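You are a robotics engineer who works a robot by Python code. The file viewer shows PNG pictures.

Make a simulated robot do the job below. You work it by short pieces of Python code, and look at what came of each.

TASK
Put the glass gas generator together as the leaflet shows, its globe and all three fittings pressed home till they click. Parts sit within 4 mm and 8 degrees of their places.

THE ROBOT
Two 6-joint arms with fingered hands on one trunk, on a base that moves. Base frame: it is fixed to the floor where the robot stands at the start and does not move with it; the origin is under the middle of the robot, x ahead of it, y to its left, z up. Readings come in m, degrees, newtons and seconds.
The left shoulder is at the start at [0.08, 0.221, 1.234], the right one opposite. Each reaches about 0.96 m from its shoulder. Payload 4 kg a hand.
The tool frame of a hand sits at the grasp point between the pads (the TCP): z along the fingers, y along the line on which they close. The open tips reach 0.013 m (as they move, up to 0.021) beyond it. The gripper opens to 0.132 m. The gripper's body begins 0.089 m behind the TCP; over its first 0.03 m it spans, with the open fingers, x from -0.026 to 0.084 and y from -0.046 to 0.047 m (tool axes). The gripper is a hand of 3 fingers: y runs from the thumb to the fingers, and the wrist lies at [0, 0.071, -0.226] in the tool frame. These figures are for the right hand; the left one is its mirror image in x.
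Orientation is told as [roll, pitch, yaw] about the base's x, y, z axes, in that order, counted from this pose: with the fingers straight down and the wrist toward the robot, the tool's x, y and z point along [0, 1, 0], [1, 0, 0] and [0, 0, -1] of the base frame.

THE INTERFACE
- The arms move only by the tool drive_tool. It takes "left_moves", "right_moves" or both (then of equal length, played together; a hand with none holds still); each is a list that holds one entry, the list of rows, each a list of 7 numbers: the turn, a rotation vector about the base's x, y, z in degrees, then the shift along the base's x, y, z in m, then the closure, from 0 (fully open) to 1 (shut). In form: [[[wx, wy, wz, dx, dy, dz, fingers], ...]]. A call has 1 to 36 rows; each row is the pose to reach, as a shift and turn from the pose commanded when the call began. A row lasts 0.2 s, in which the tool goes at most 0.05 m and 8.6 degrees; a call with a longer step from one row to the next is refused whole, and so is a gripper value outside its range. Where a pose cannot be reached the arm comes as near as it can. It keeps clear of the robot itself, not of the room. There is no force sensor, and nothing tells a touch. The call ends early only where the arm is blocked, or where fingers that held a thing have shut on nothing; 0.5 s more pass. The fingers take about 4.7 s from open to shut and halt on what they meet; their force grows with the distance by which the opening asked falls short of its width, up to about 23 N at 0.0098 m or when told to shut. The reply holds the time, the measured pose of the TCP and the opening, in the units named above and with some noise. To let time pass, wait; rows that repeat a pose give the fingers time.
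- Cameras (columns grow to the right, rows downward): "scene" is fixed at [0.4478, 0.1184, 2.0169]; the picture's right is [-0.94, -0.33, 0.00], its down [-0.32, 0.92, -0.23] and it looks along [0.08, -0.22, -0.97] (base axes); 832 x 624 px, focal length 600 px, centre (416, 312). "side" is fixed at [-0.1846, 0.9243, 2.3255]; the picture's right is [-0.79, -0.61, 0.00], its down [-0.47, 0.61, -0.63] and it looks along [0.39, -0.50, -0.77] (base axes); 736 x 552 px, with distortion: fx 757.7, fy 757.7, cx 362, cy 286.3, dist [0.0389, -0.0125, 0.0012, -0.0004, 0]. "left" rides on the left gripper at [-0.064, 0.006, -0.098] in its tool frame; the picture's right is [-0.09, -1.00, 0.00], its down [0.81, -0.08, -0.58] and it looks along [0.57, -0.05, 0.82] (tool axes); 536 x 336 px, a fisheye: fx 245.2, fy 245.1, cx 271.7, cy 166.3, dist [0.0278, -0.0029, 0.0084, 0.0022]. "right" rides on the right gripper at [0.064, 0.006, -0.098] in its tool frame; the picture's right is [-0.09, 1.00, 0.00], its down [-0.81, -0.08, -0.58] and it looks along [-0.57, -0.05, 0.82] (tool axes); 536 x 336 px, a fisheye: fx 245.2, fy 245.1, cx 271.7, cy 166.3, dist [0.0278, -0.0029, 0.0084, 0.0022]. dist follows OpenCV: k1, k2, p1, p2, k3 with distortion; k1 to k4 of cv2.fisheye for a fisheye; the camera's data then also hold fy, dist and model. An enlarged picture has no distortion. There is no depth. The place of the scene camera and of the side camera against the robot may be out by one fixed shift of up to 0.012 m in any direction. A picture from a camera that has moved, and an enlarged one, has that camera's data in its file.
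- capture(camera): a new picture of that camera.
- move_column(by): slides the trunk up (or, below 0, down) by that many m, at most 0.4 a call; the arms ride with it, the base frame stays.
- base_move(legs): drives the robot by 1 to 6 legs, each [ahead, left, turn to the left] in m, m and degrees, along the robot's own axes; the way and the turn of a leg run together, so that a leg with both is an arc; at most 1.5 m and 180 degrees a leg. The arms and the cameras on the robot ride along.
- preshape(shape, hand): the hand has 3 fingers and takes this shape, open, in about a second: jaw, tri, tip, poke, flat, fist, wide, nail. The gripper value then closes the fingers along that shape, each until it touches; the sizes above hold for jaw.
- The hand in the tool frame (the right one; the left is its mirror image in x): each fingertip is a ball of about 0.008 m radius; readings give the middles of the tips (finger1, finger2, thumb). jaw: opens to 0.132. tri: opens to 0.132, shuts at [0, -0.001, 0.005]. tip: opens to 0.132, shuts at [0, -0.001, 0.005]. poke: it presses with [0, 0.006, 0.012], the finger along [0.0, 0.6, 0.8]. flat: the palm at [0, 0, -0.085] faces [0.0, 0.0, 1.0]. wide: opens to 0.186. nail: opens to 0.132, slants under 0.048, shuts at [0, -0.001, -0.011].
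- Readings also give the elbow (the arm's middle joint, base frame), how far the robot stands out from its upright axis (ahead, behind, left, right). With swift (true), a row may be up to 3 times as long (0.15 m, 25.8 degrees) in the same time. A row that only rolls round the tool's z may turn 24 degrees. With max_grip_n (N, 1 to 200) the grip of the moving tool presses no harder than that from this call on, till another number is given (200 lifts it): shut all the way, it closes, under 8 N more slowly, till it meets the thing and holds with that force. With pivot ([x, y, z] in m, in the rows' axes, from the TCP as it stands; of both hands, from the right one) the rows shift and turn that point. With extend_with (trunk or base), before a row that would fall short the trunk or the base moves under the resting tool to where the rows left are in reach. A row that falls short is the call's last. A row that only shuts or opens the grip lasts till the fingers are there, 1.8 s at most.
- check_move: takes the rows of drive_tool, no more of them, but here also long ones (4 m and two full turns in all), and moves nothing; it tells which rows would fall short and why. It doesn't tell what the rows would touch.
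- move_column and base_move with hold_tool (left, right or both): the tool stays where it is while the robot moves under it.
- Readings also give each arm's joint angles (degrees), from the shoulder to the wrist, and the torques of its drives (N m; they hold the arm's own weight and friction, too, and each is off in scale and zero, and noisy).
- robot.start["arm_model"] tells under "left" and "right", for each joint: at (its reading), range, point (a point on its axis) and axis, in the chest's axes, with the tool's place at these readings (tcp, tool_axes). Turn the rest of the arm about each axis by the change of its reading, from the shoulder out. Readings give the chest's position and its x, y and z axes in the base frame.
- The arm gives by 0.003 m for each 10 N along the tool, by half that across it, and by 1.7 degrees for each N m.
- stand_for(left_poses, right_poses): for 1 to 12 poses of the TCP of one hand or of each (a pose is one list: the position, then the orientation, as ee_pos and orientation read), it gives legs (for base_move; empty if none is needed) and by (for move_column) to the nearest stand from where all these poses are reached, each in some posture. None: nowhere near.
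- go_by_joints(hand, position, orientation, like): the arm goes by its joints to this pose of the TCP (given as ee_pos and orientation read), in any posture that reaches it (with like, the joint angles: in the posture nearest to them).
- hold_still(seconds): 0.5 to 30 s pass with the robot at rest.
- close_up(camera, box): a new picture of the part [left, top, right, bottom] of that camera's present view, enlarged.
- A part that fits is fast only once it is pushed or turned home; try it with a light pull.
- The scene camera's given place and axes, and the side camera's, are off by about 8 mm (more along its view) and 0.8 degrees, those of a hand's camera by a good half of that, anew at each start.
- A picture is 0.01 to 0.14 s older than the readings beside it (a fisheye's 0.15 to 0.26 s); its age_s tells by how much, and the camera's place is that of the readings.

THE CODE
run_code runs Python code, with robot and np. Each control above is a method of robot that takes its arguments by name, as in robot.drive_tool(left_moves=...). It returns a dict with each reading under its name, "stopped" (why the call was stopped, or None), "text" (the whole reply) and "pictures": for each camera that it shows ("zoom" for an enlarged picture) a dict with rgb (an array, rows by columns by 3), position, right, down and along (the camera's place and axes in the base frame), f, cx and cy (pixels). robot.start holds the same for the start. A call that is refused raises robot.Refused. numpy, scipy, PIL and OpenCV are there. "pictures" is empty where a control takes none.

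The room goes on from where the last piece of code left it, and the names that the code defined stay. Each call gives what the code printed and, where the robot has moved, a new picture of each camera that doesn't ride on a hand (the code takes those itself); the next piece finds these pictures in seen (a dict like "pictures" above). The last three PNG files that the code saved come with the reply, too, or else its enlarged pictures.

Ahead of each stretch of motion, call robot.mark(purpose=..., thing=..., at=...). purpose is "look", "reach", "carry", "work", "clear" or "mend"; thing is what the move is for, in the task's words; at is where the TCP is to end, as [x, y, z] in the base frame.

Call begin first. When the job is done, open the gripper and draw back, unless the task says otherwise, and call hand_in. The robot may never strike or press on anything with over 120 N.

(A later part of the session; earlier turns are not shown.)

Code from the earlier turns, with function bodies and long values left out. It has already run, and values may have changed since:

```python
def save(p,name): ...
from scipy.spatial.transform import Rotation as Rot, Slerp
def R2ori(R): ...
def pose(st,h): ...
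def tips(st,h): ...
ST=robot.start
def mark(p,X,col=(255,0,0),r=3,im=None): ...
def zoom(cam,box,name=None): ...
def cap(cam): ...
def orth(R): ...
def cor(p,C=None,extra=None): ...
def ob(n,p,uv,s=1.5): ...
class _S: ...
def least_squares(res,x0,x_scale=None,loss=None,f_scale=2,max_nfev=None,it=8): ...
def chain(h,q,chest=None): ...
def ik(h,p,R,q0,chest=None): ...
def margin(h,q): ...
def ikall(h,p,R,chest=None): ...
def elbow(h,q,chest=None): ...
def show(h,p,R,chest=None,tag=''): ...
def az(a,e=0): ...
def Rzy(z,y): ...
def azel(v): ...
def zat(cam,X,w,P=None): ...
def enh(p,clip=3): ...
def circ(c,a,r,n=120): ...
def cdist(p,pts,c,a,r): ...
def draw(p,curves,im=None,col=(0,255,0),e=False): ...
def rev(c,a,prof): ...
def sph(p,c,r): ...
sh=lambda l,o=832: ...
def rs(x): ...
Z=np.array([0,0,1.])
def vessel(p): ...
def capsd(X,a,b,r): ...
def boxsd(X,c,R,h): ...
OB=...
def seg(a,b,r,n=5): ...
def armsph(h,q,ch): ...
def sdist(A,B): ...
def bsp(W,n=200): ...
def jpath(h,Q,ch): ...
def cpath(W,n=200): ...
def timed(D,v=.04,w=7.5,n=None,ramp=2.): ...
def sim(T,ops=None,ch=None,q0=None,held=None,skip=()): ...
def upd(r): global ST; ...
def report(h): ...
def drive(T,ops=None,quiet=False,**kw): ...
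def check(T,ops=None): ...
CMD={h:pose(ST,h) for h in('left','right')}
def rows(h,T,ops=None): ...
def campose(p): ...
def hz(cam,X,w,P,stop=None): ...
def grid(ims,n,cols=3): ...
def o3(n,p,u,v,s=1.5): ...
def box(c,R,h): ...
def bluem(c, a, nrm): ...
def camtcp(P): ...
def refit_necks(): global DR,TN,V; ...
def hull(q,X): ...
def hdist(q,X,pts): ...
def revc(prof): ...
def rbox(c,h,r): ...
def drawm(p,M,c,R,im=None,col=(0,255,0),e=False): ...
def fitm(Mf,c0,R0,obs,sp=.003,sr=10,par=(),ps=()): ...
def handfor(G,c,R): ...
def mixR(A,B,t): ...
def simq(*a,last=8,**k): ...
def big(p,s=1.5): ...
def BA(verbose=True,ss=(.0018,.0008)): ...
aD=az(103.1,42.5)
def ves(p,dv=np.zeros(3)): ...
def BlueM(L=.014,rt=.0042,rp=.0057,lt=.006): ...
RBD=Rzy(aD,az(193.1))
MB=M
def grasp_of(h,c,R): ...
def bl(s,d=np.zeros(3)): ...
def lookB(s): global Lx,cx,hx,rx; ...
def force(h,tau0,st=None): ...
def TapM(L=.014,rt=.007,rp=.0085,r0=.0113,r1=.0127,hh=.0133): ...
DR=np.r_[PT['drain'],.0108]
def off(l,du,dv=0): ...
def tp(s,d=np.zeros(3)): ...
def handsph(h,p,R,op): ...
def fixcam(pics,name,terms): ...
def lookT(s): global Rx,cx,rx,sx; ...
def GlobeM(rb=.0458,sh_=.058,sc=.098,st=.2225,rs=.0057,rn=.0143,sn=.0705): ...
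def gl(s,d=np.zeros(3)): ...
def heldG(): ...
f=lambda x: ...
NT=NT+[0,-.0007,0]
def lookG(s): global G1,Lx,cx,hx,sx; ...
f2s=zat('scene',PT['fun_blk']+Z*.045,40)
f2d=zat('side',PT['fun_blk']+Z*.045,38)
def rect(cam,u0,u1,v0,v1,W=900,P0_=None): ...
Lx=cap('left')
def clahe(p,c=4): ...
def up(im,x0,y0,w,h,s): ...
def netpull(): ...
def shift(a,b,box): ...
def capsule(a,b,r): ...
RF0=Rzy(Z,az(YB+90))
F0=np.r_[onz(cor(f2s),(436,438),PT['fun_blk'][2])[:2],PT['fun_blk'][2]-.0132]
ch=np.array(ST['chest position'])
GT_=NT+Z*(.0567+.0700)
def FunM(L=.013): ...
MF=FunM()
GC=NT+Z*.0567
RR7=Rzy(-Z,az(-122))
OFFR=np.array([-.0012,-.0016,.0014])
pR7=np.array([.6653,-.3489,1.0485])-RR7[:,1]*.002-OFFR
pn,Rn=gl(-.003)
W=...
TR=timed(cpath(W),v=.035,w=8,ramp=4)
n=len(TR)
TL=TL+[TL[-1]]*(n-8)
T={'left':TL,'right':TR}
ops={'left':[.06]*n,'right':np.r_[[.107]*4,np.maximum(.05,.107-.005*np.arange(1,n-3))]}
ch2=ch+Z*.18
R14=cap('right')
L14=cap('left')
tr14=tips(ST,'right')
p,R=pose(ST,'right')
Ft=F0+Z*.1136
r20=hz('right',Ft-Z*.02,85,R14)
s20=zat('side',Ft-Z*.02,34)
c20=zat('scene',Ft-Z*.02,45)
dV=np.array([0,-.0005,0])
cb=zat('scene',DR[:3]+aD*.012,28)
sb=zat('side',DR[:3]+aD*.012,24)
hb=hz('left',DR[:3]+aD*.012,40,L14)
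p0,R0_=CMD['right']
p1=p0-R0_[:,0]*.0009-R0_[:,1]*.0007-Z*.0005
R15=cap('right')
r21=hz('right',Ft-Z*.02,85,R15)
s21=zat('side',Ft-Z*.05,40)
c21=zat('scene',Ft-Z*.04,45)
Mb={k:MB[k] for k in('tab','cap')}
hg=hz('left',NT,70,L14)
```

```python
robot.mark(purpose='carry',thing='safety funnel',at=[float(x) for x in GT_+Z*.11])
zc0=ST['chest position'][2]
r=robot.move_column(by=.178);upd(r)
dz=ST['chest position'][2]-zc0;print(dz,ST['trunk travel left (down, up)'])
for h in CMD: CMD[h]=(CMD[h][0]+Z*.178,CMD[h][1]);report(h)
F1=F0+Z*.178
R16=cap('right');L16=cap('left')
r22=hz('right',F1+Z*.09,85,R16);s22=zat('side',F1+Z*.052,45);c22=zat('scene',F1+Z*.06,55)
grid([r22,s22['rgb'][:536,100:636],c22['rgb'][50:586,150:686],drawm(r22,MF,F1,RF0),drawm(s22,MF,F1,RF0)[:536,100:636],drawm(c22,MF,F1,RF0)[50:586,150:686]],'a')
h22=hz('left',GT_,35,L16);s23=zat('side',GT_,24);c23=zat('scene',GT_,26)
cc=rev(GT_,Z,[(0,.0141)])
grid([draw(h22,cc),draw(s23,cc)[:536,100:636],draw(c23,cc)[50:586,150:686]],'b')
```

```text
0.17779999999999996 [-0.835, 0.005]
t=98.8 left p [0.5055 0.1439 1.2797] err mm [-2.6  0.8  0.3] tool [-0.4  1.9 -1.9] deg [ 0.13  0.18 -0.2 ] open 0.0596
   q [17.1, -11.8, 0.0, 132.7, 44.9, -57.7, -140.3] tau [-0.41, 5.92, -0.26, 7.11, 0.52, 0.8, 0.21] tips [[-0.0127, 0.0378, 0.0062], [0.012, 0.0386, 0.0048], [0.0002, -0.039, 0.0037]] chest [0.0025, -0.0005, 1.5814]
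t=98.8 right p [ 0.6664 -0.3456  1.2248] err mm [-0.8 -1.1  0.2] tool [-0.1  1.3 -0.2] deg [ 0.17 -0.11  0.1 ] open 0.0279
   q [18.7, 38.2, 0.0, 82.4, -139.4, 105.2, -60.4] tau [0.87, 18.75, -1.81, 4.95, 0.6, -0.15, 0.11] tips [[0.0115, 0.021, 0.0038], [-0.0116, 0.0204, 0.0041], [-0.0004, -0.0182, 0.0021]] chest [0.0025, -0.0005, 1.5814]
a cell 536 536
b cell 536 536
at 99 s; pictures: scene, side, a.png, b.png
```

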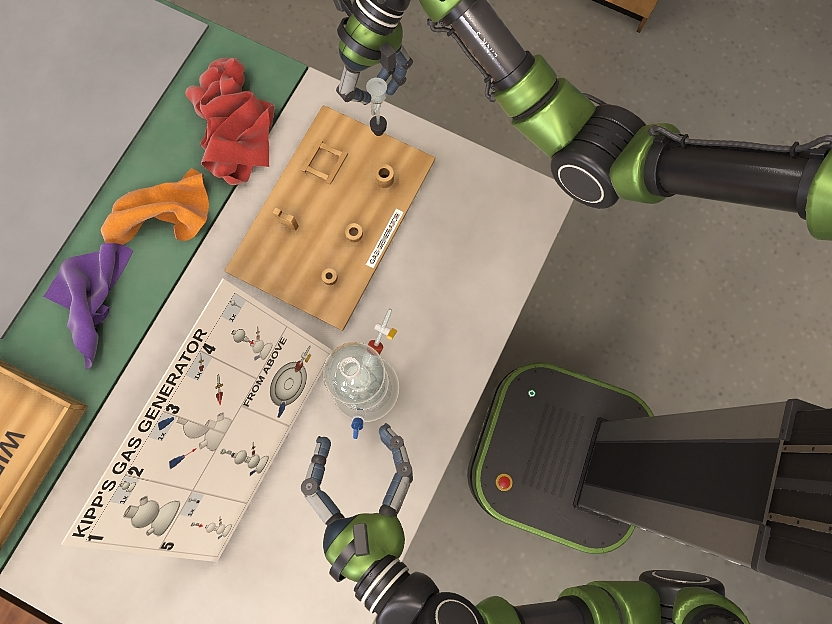

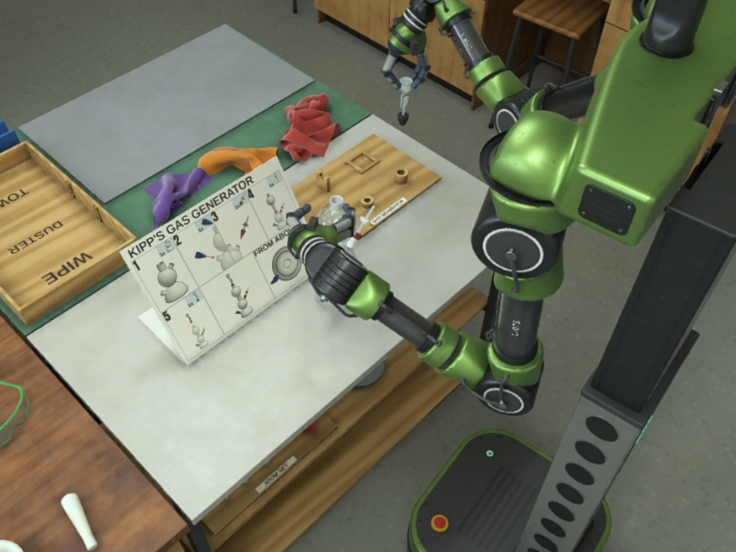

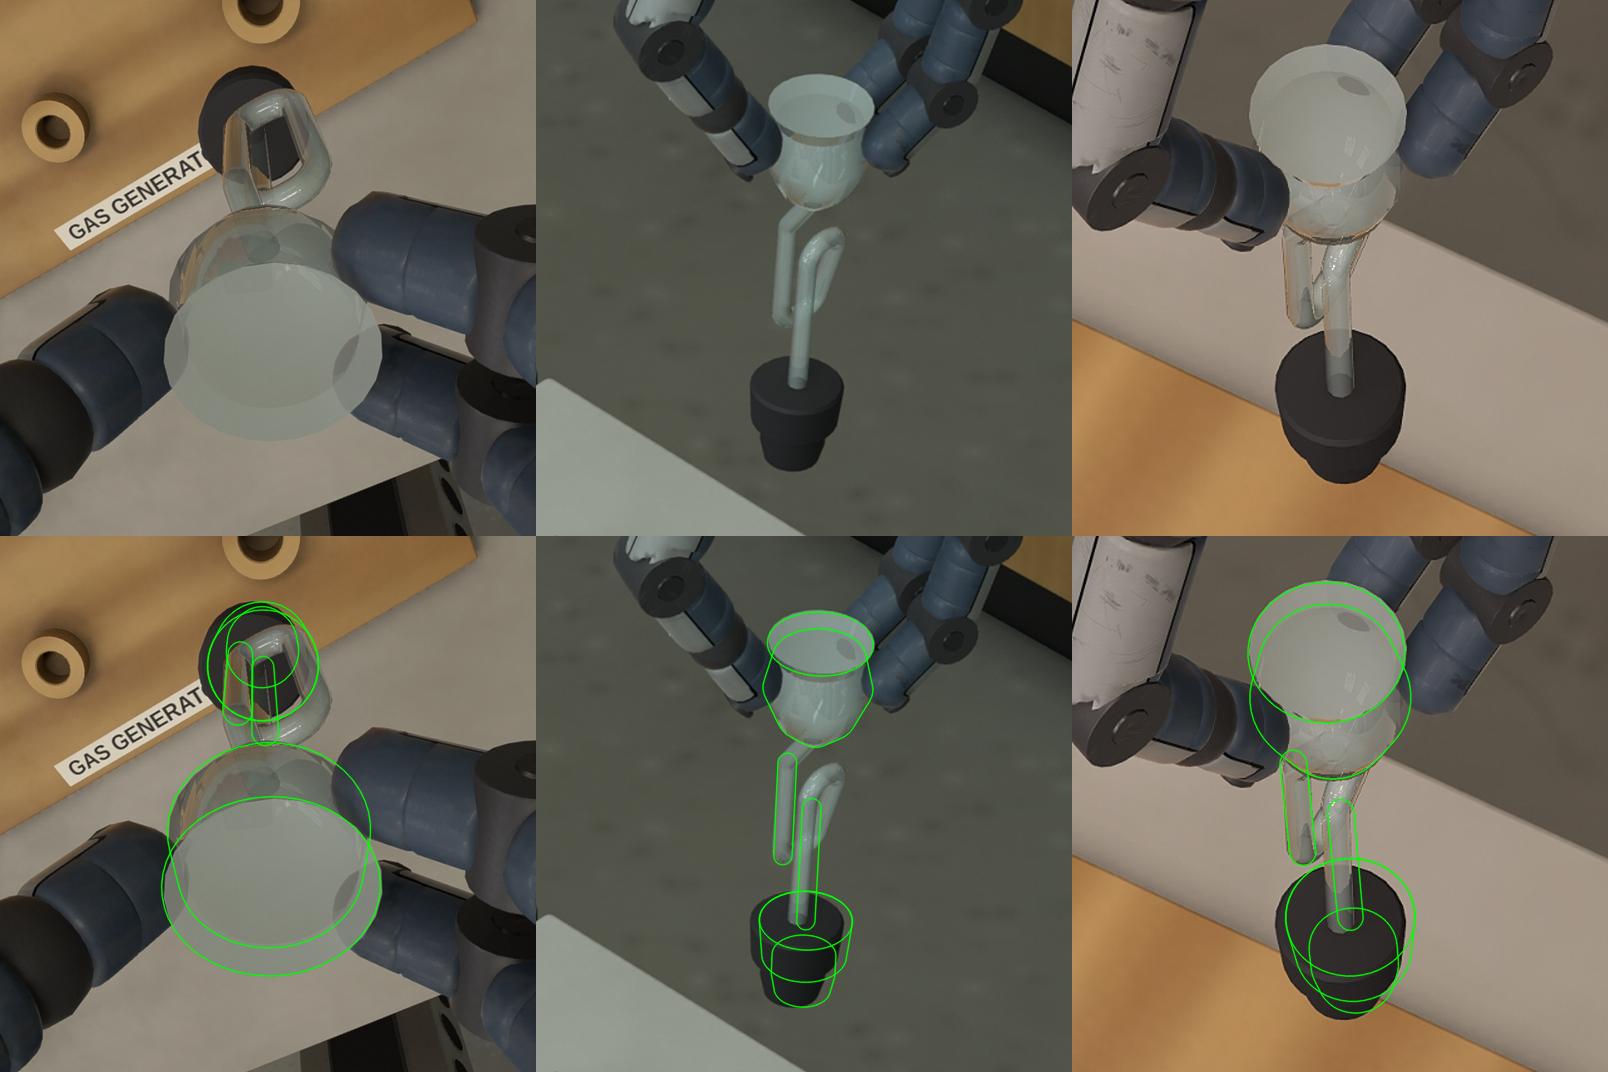

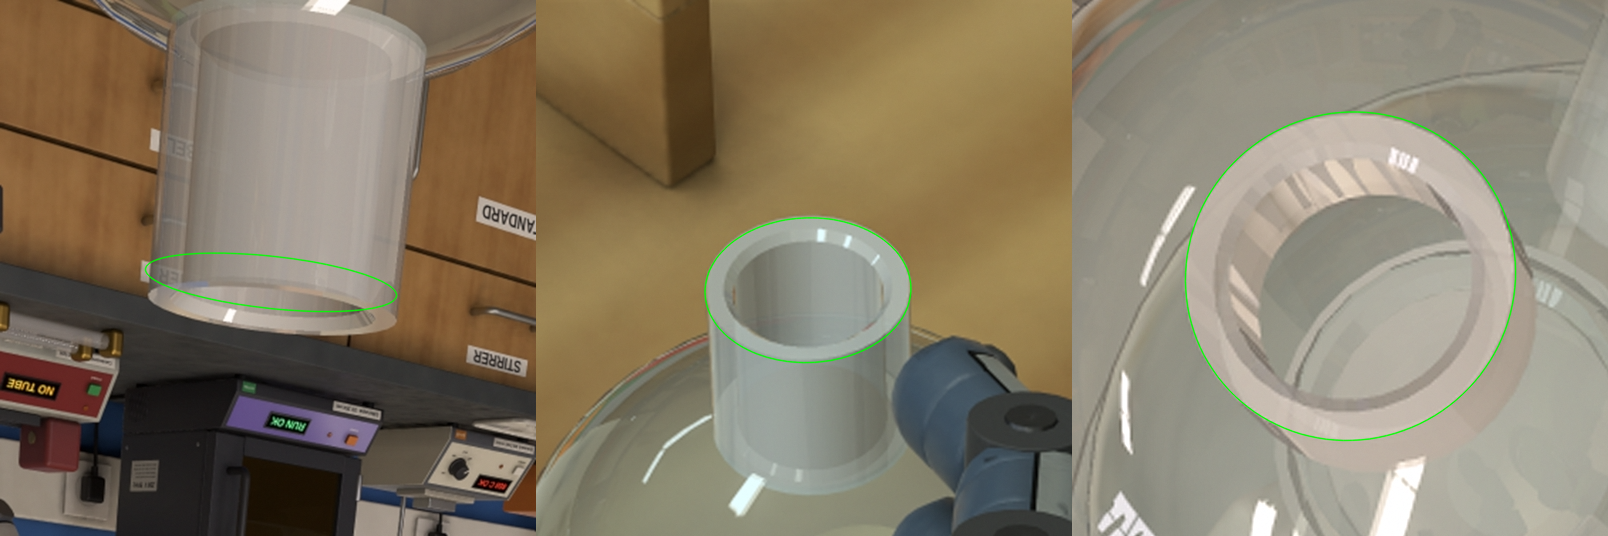

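```python
obsF=[(s22,'top',off([(768,106),(875,108),(821,74),(821,138)],-436),1),(s22,'cap',off([(750,386),(844,388),(838,420),(752,415),(780,358)],-436),1),(s22,'plug',off([(792,472),(762,455),(821,457)],-436),1),(s22,'t3',off([(778,250),(773,315),(795,250)],-436),1),(s22,'t1',off([(791,345),(809,345)],-436),1),
(c22,'top',off([(1250,114),(1406,114),(1328,44),(1328,185)],-922,50),1),(c22,'cap',off([(1275,388),(1406,387),(1310,337),(1372,338)],-922,50),1),(c22,'plug',off([(1344,484)],-922,50),1),(c22,'t3',off([(1283,255),(1287,310)],-922,50),1),(c22,'t1',off([(1324,320),(1351,320)],-922,50),1),
(r22,'top',[(164,352),(382,350),(272,263),(272,441)],4),(r22,'cap',[(198,128),(252,66),(215,83)],3),(r22,'t3',[(224,185),(225,130)],3)]
c,R,M=fitm(FunM,F1,RF0,obsF,sp=.004,sr=5,par=[.013],ps=[.002])
print((c-F1)*1000,np.degrees(Rot.from_matrix(R@RF0.T).as_rotvec()))
grid([drawm(r22,M,c,R),drawm(s22,M,c,R)[:536,100:636],drawm(c22,M,c,R)[50:586,150:686]],'a')
MF=M;GF=grasp_of('right',c,R)
def fn(s,d=np.zeros(3)): return handfor(GF,GT_+Z*s+d,RF0)
pre=fn(.024);p0,R0_=CMD['right']
W=[CMD['right'],([.65,-.27,1.33],mixR(R0_,pre[1],.4)),(pre[0]+[.02,-.11,.018],pre[1]),(pre[0]+[0,-.012,.012],pre[1]),pre]
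TR=timed(cpath(W),v=.038,ramp=3.5)
heldF=[np.r_[GF[0]+GF[1][:,2]*s,r] for s,r in[(-.005,.01),(.007,.015),(.045,.018)]]
sim({'right':TR},held={'right':heldF},skip=('funnel',));check({'right':TR})
```

```text
fit c [ 0.6666 -0.3457  1.1173] axis [-120.1   88.2] par [0.0128] rms 0.78 sd mm [0.13 0.19 0.24] deg [0.1 0.1 0.9]
[1.3951 2.9546 0.5228] [  1.6588  -0.7662 -10.6763]
a cell 536 536
 0 r [ 0.666 -0.342  1.229] [  18   39   82 -140  105  -60] m10 board 197 | arms 342
 1 r [ 0.664 -0.332  1.241] [  17   39   84 -140  107  -58] m8 board 209 | arms 342
 2 r [ 0.66  -0.315  1.26 ] [  16   39   87 -139  109  -56] m6 board 229 | arms 342
 3 r [ 0.653 -0.288  1.284] [  13   40   91 -139  112  -52] m3 tap 247 | arms 340
 4 r [ 0.644 -0.259  1.304] [  10   40   95 -139  114  -48] m1 tap 225 | arms 326
 5 r [ 0.635 -0.227  1.32 ] [   7   40   98 -139  116  -45] m-1 tap 202 | arms 311
 6 r [ 0.625 -0.195  1.333] [   4   40  101 -139  117  -41] m-2 tap 179 | arms 295
 7 r [ 0.614 -0.161  1.342] [   0   40  103 -140  118  -38] m-3 tap 158 | arms 279
 8 r [ 0.603 -0.126  1.348] [  -4   40  105 -142  118  -35] m-3 tap 139 | arms 250
 9 r [ 0.593 -0.092  1.351] [  -8   40  106 -143  118  -33] m-3 tap 125 | arms 217
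10 r [ 0.582 -0.057  1.354] [ -12   40  107 -145  117  -31] m-2 globe 95 | arms 182
11 r [ 0.573 -0.021  1.356] [ -17   40  107 -147  116  -29] m-1 globe 63 | arms 147
12 r [0.564 0.014 1.355] [ -21   40  106 -150  115  -27] m0 globe 31 | arms 113
13 r [0.559 0.04  1.352] [ -24   40  105 -152  113  -26] m2 globe 12 | arms 91
14 r [0.557 0.054 1.347] [ -26   40  104 -153  112  -26] m3 globe 2 | arms 79
15 r [0.556 0.058 1.344] [ -26   40  104 -153  111  -26] m4 globe -1 | arms 76
right hand would fall short: row 6, 7, 8, 9, 10, 11, 12 (row 6: joint 5 at its end (1 is at the shoulder); short by 0.008 m and 0.0 degrees; another posture of the arm reaches the last pose; with extend_with the robot looks for a place from which the rows are in reach)
right fingertips at the last pose, as now bent (base frame): [[0.558, 0.033, 1.342], [0.536, 0.043, 1.341], [0.561, 0.074, 1.342]]
at 99 s; pictures: scene, side, a.png
```

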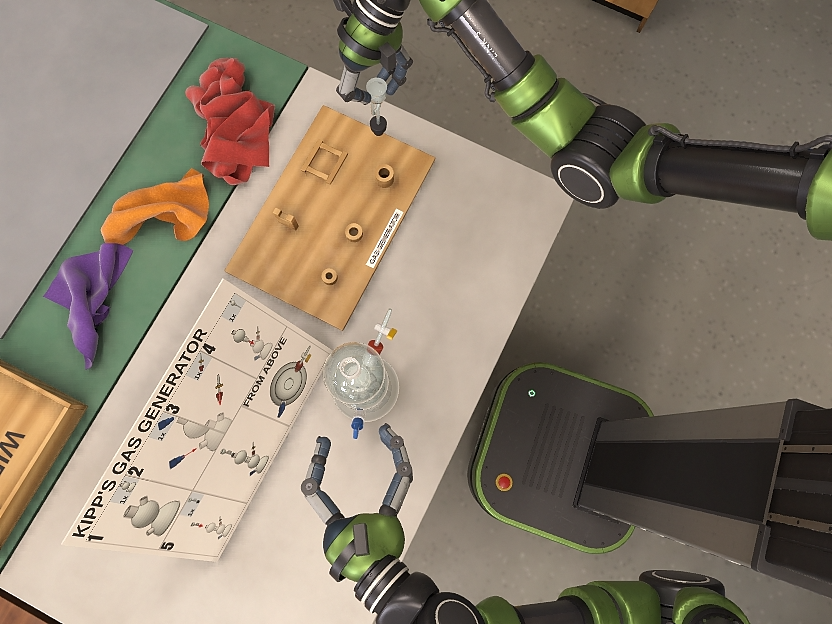

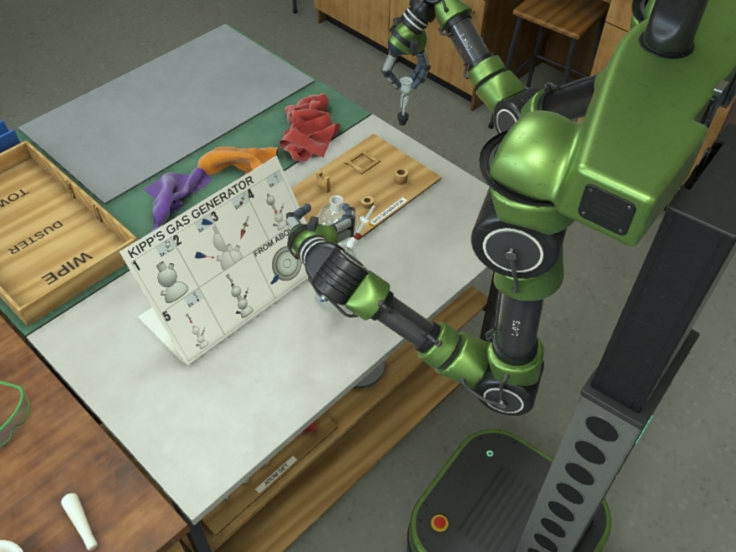

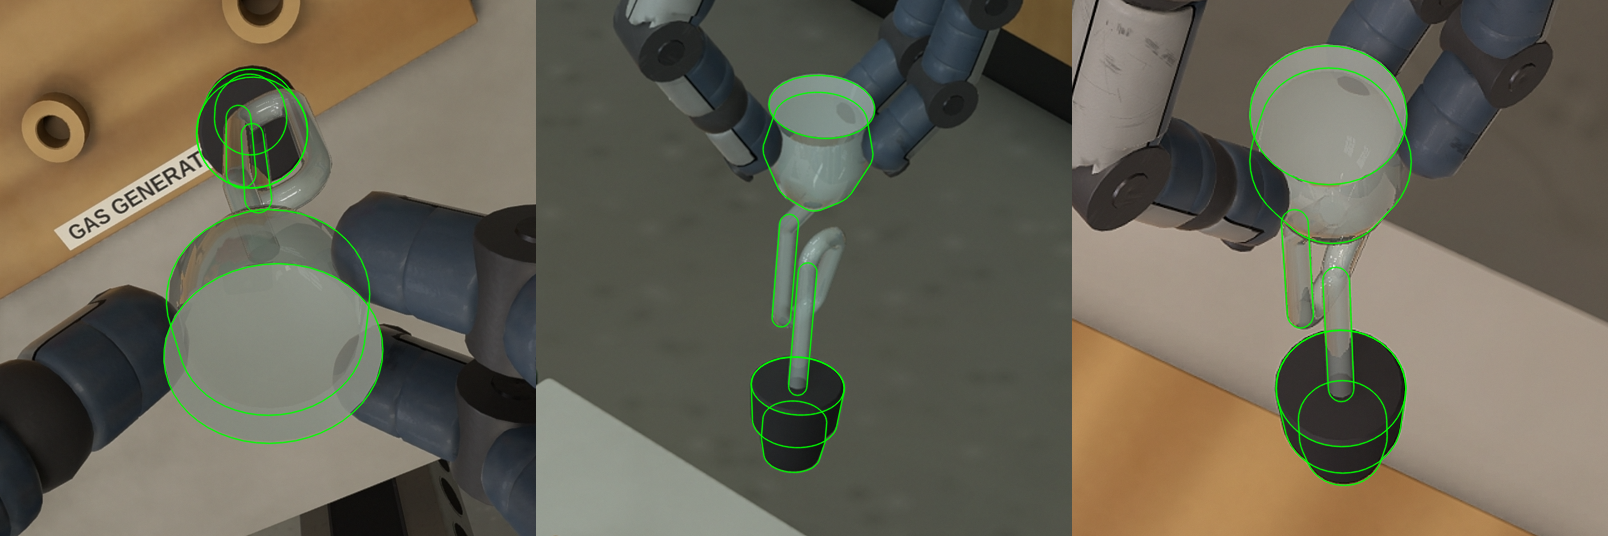

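```python
def prof(p,v,u0,u1):
    g=p['rgb'][v-2:v+3,u0:u1].astype(float).mean(0);d=np.linalg.norm(np.diff(g,axis=0),axis=1)
    from scipy.signal import find_peaks
    return [(int(u0+i),int(d[i])) for i in find_peaks(d,height=9)[0]]
for v in(260,290,320): print('f2d',v,prof(f2d,v,320,420))
for v in(315,335,355): print('f2s',v,prof(f2s,v,355,460))
for v in(240,270,300): print('s22',v,prof(s22,v,325,420))
for v in(305,330,355): print('c22',v,prof(c22,v,350,450))
grid([up(f2d['rgb'],300,210,140,220,3),up(s22['rgb'],300,190,140,220,3),up(f2s['rgb'],340,250,140,220,3),up(c22['rgb'],340,250,140,220,3)],'a',4)
grid([up(r20['rgb'],190,30,190,190,3),up(r21['rgb'],175,20,190,190,3),up(r22['rgb'],170,35,190,190,3)],'b')
```

```text
f2d 260 [(332, 20), (334, 14), (350, 10), (352, 12), (355, 22), (371, 11), (376, 12), (380, 10), (386, 9), (407, 21), (409, 14)]
f2d 290 [(330, 11), (333, 10), (349, 14), (351, 11), (353, 12), (356, 12), (358, 17), (375, 16), (377, 9)]
f2d 320 [(329, 16), (331, 15), (347, 10), (351, 10), (356, 12), (364, 10), (372, 22), (376, 26), (384, 11), (388, 9)]
f2s 315 [(365, 27), (367, 32), (406, 19), (408, 27), (410, 25), (412, 27), (419, 22), (422, 35), (424, 11), (430, 16), (433, 10), (436, 15), (442, 18), (444, 16), (446, 24)]
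f2s 335 [(366, 34), (368, 33), (385, 15), (394, 15), (397, 26), (401, 24), (409, 22), (412, 10), (414, 10), (416, 9), (437, 12), (439, 17), (441, 24), (443, 22)]
f2s 355 [(368, 16), (372, 31), (374, 10), (384, 15), (399, 20), (401, 58), (441, 21), (443, 34), (445, 24)]
s22 240 [(341, 26), (344, 11), (356, 16), (358, 19), (373, 36), (377, 15), (380, 12), (383, 9), (389, 13), (408, 11)]
s22 270 [(338, 22), (353, 15), (356, 20), (361, 26), (364, 11), (377, 16), (380, 22), (398, 16)]
s22 300 [(336, 20), (351, 17), (353, 16), (359, 24), (370, 12), (375, 30), (378, 36), (384, 12), (387, 21)]
c22 305 [(360, 94), (363, 18), (387, 15), (389, 34), (401, 59), (403, 39), (407, 40), (409, 28), (416, 31), (418, 16), (420, 18), (423, 12), (428, 12), (431, 21), (434, 21), (436, 16), (438, 30)]
c22 330 [(361, 44), (364, 17), (387, 19), (390, 61), (395, 25), (400, 19), (402, 12), (406, 21), (408, 10), (420, 9), (426, 41), (428, 46)]
c22 355 [(363, 50), (365, 34), (376, 10), (378, 13), (387, 24), (389, 62), (391, 48), (393, 25), (400, 16), (406, 18), (425, 18), (429, 32)]
a cell 420 660
b cell 570 570
at 99 s; pictures: a.png, b.png
```

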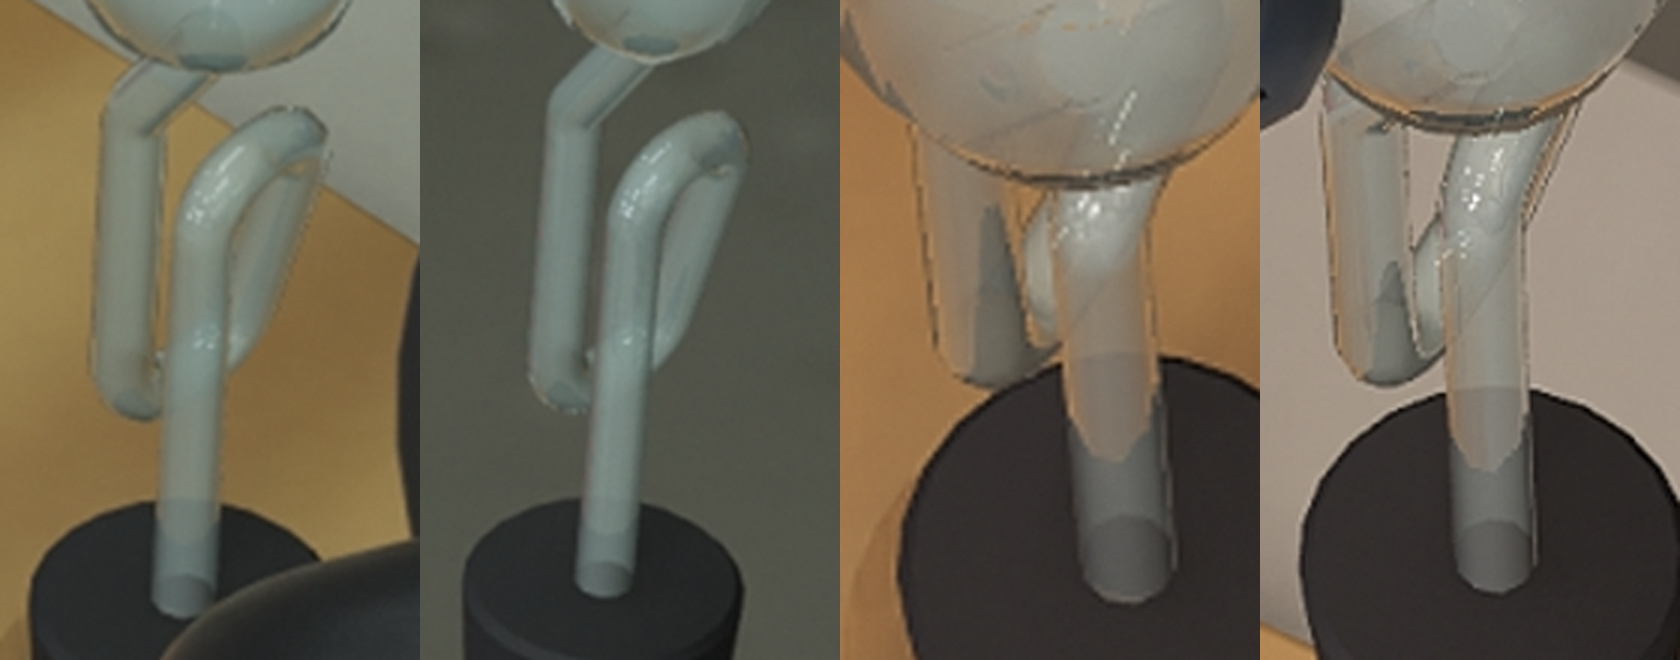

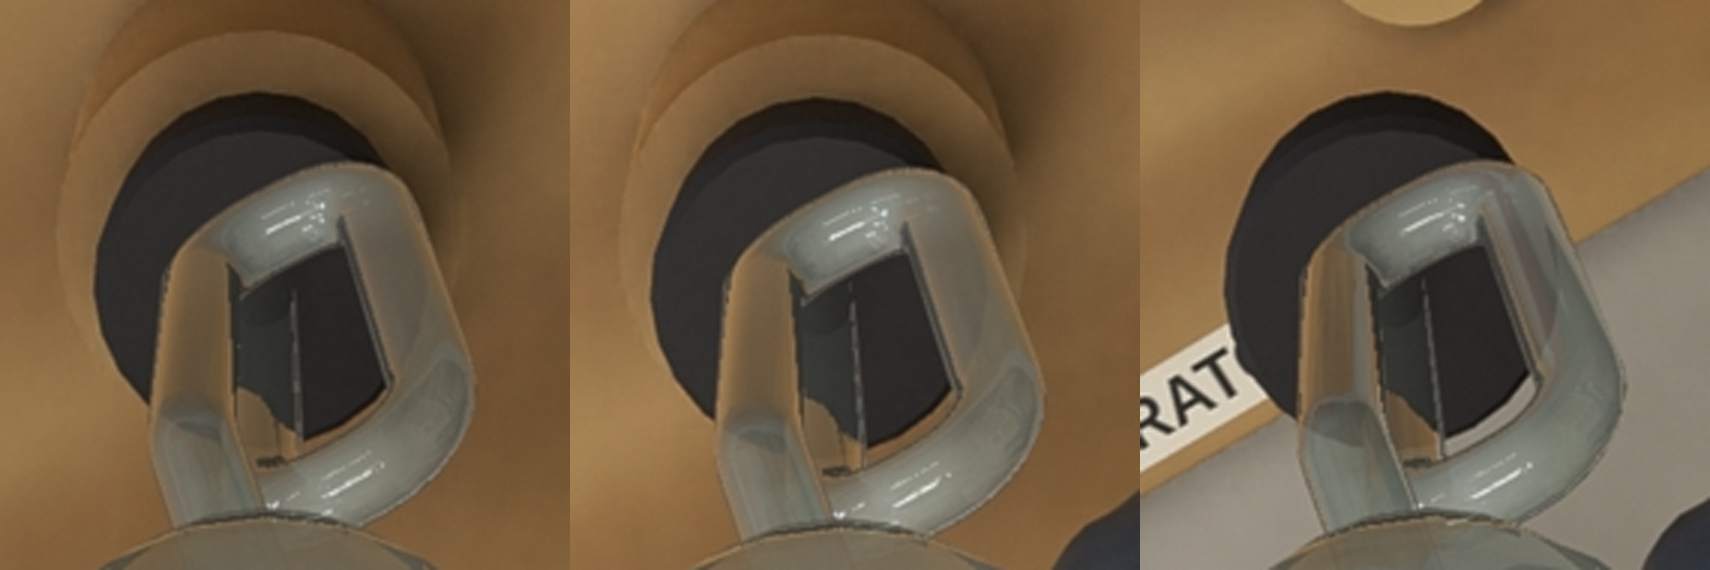

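```python
def FunM(L=.0128):
    return {'cap':revc([(0,.013),(.0132,.0142)]),'rim':revc([(.0132,.0142)]),'plug':revc([(0,.0098),(-L+.006,.0098),(-L,.0087)]),'top':revc([(.1136,.0155)]),'cup':revc([(.109,.0137),(.098,.0162),(.087,.0115),(.08,.004)]),
      't1':capsule([0,0,.0132],[0,0,.055],.0028),'t3':capsule([-.002,-.0103,.032],[-.002,-.0103,.066],.0028)}
MF=FunM();GF=grasp_of('right',c,Rzy(R[:,2],RF0[:,1]))
pre=fn(.026);p0,R0_=CMD['right']
lean=Rot.from_rotvec([0,-np.radians(5),0]).as_matrix()
W=[CMD['right'],([.67,-.26,1.31],lean@mixR(R0_,pre[1],.4)),(pre[0]+[.06,-.10,.016],lean@pre[1]),(pre[0]+[.008,-.012,.01],pre[1]),pre]
TR=timed(cpath(W),v=.038,ramp=3.5)
OB['globe']=lambda X:np.minimum(capsd(X,GC,GC,.046),capsd(X,NT,GC+Z*.059,.015))
sim({'right':TR},held={'right':heldF},skip=('funnel',));r=check({'right':TR});assert r['text'].startswith('every row')
drive({'right':TR})
def lookF(s):
    global hx,hy,sx,cx,rx,Lx,Rx,F1
    F1=GT_+Z*s;Lx=cap('left');Rx=cap('right')
    hx=hz('left',GT_+Z*(s/2+.002),45,Lx);hy=hz('left',GT_+Z*(s+.055),105,Lx);sx=zat('side',GT_+Z*(.05+s/2),58);rx=hz('right',GT_+Z*(s+.0),45,Rx);cx=zat('scene',GT_+Z*(.04+s/2),50)
    ps=((hx,0,0),(sx,100,0),(cx,150,44),(rx,0,0),(hy,0,0))
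    raw=[p['rgb'][v:v+536,o:o+536] for p,o,v in ps]
    ov=[draw(p,rev(GT_,Z,[(0,.0141)]),im=drawm(p,MF,F1,RF0),col=(255,255,0))[v:v+536,o:o+536] for p,o,v in ps]
    grid(raw[:3]+ov[:3],'a');grid(raw[3:]+ov[3:],'b',2)
lookF(.026);print(Lx['position'],L16['position'])
```

```text
0 r [ 0.667 -0.341  1.228] [  18   39   82 -140  105  -60] m10 board 197 | arms 342
 1 r [ 0.667 -0.33   1.239] [  17   39   84 -140  105  -58] m10 board 207 | arms 342
 2 r [ 0.667 -0.31   1.256] [  15   38   87 -140  106  -55] m9 board 224 | arms 342
 3 r [ 0.665 -0.28   1.276] [  12   38   91 -141  107  -52] m8 board 245 | arms 336
 4 r [ 0.661 -0.249  1.294] [   9   38   95 -142  108  -48] m7 tap 224 | arms 321
 5 r [ 0.655 -0.217  1.31 ] [   6   38   98 -143  108  -44] m7 tap 203 | arms 306
 6 r [ 0.648 -0.183  1.322] [   2   39  101 -145  109  -41] m6 tap 182 | arms 290
 7 r [ 0.64  -0.15   1.332] [  -2   39  103 -147  109  -37] m6 tap 163 | arms 273
 8 r [ 0.63  -0.116  1.34 ] [  -6   39  104 -149  110  -34] m5 tap 146 | arms 256
 9 r [ 0.62  -0.082  1.346] [ -10   39  105 -151  110  -31] m5 globe 125 | arms 225
10 r [ 0.608 -0.048  1.351] [ -14   40  105 -153  110  -28] m5 globe 98 | arms 190
11 r [ 0.594 -0.014  1.354] [ -18   40  106 -156  111  -25] m4 globe 68 | arms 155
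12 r [0.579 0.019 1.355] [ -22   40  105 -158  111  -22] m4 globe 37 | arms 120
13 r [0.567 0.041 1.352] [ -25   40  105 -159  110  -20] m5 globe 18 | arms 95
14 r [0.56  0.054 1.348] [ -26   40  105 -160  110  -19] m4 globe 10 | arms 81
15 r [0.557 0.058 1.346] [ -27   40  105 -160  110  -19] m4 globe 7 | arms 76
every row is in reach
right fingertips at the last pose, as now bent (base frame): [[0.555, 0.033, 1.344], [0.535, 0.046, 1.343], [0.565, 0.072, 1.344]]
t=103.3 right p [0.558  0.0569 1.3468] err mm [ 0.9 -1.1  1. ] tool [ 1.4  0.5 -1. ] deg [ 0.2  -0.29 -0.01] open 0.0279
   q [-26.9, 39.1, 0.0, 106.3, -160.2, 110.0, -18.4] tau [1.19, 17.85, -2.15, 4.42, 0.28, -0.39, 0.14] tips [[0.0115, 0.021, 0.0038], [-0.0116, 0.0204, 0.0041], [-0.0004, -0.0182, 0.0021]] chest [0.0037, 0.0011, 1.5817]
a cell 536 536
b cell 536 536
[0.4498 0.2433 1.2495] [0.4491 0.2413 1.2495]
at 103 s; pictures: scene, side, a.png, b.png
```

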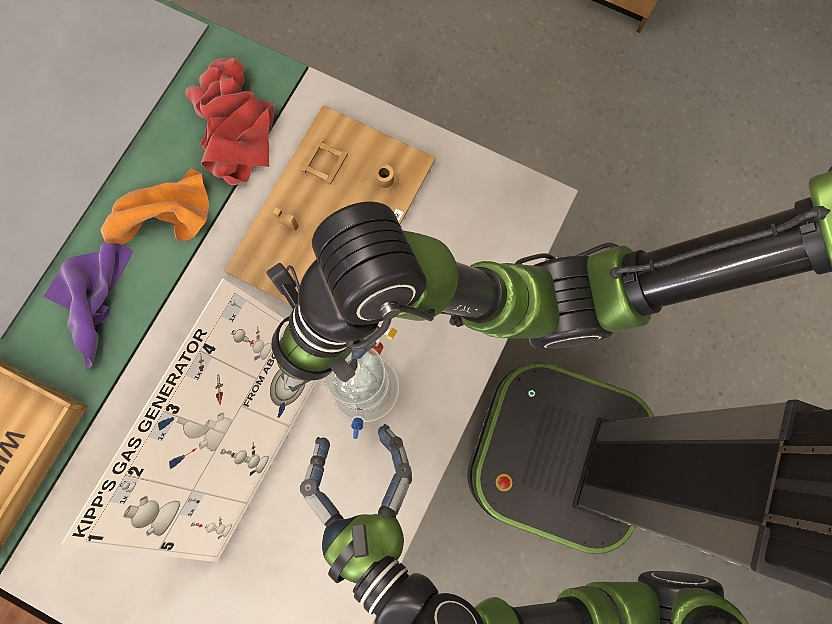

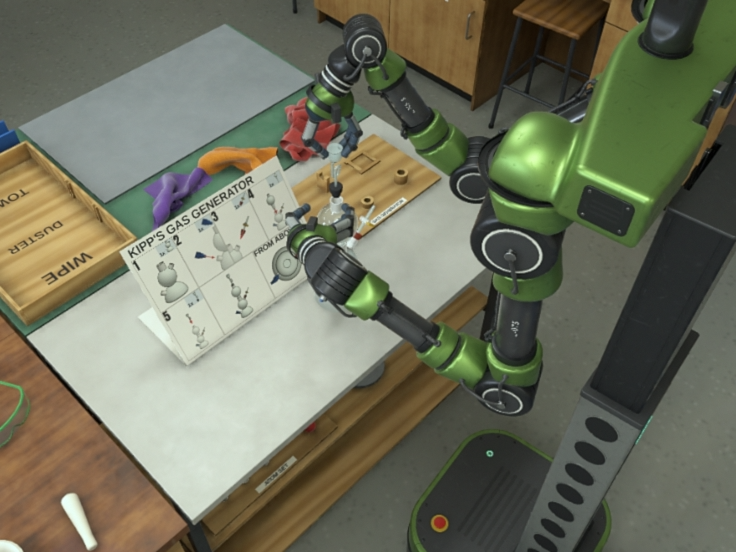

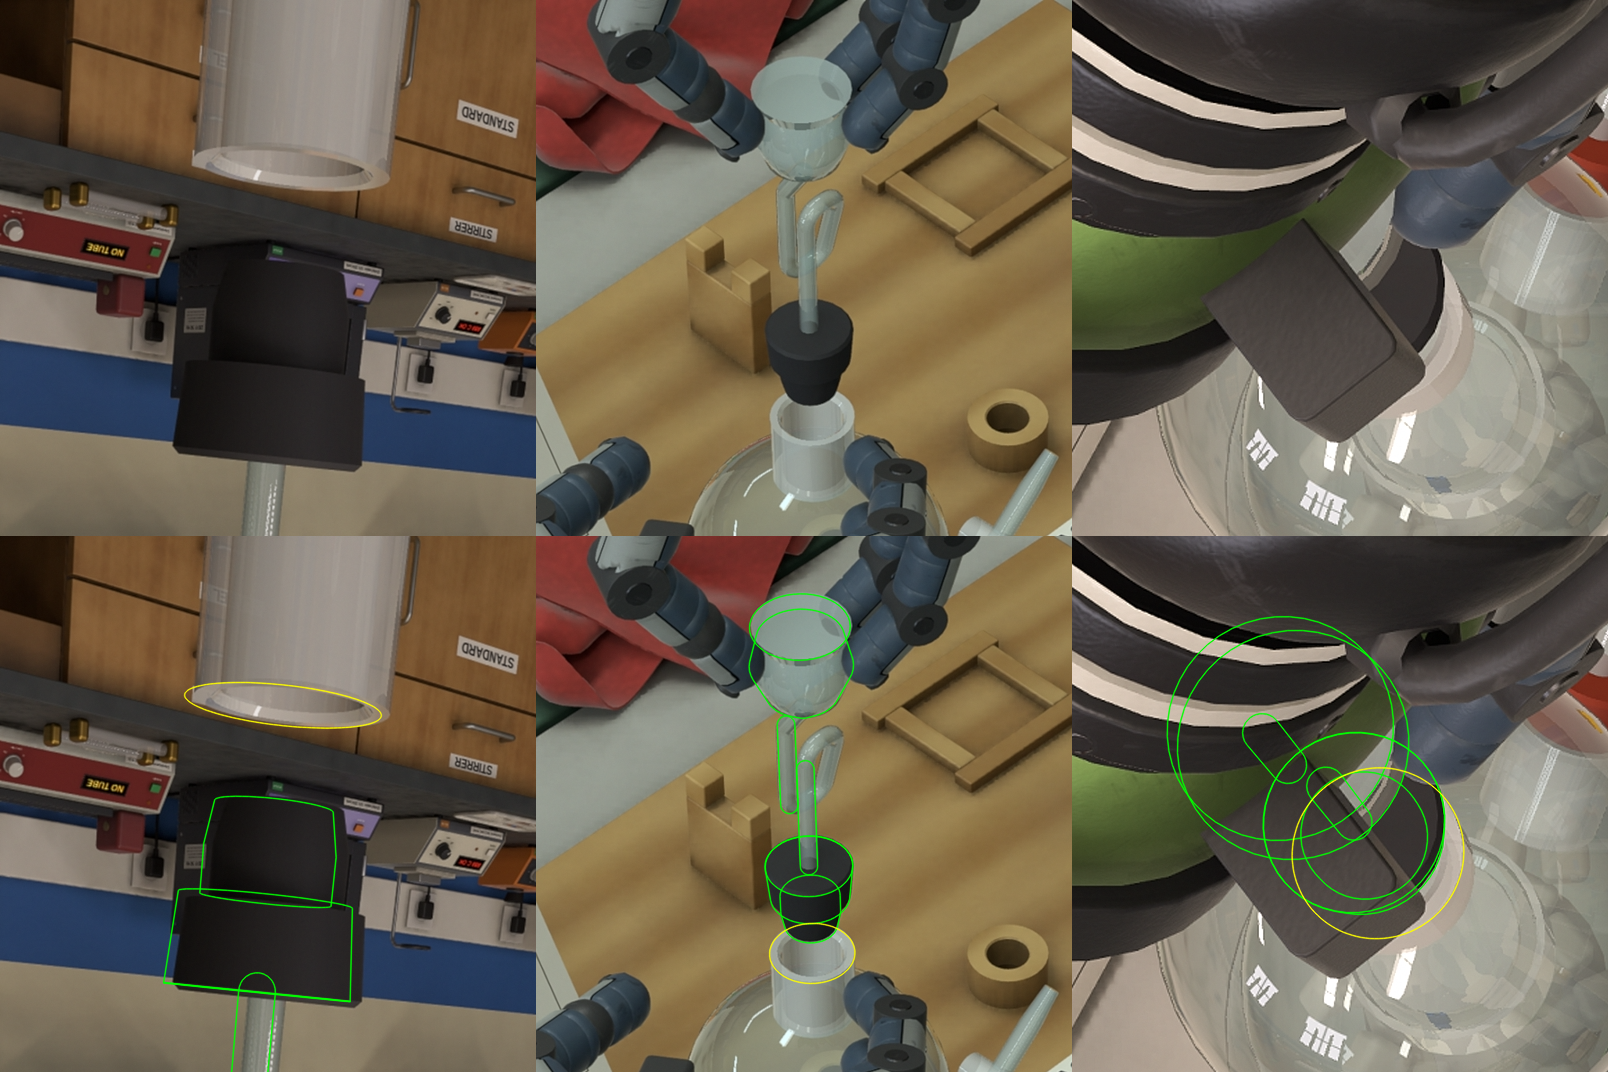

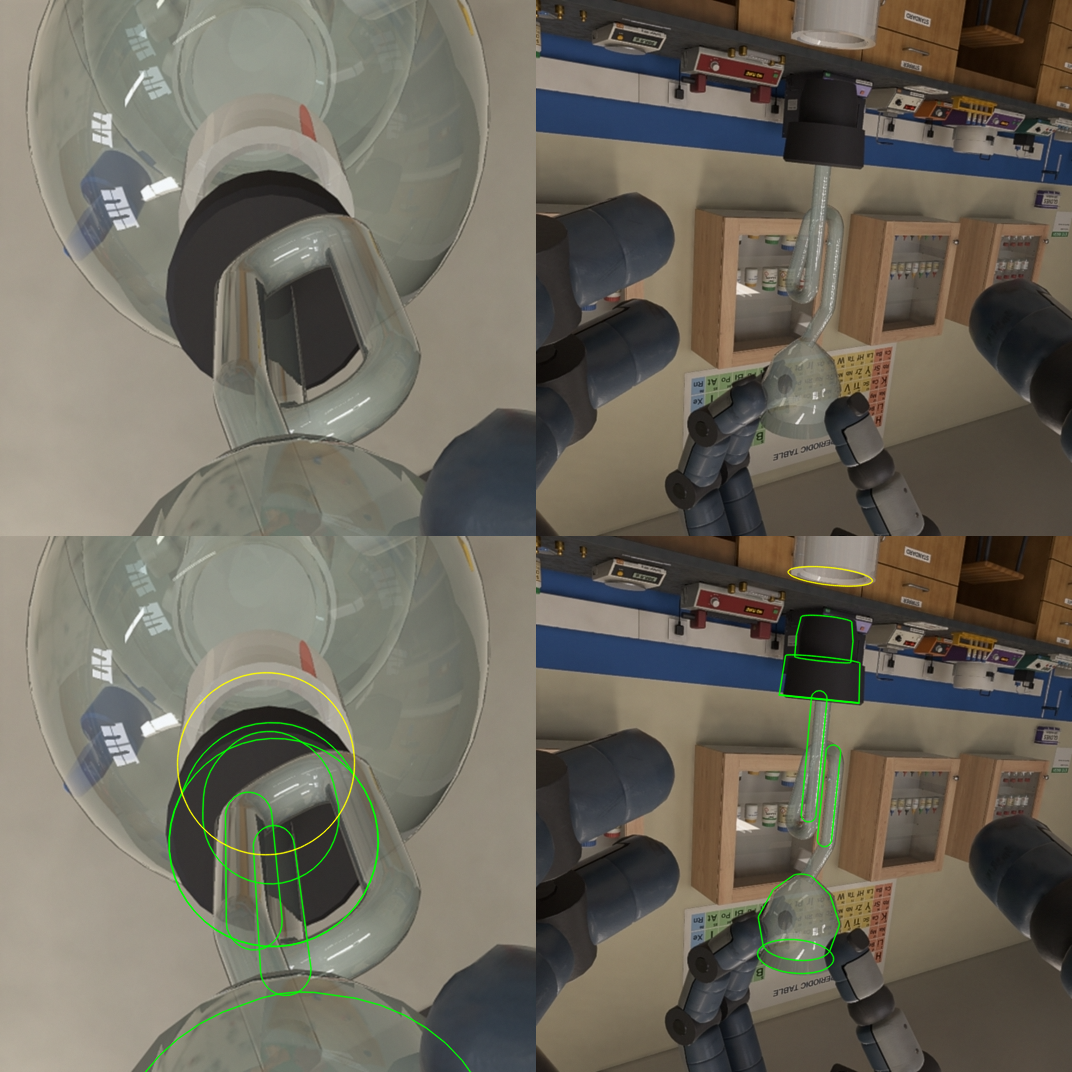

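```python
dF=np.array([-.0003,0,-.001])
drive({'right':[fn(s,dF) for s in(.023,.018,.013,.01,.008)]})
lookF(.008)
```

```text
t=104.8 right p [0.5562 0.0563 1.3285] err mm [-0.6 -1.7  1.7] tool [ 0.4  1.9 -1.7] deg [ 0.2  -0.29 -0.01] open 0.0277
   q [-26.9, 36.9, 0.0, 106.3, -160.4, 107.8, -19.2] tau [1.01, 16.93, -1.36, 4.63, 0.36, -0.26, 0.09] tips [[0.0115, 0.021, 0.0038], [-0.0125, 0.0205, 0.0047], [0.0003, -0.0186, 0.0018]] chest [0.0037, 0.0012, 1.5817]
a cell 536 536
b cell 536 536
at 105 s; pictures: scene, side, a.png, b.png
```

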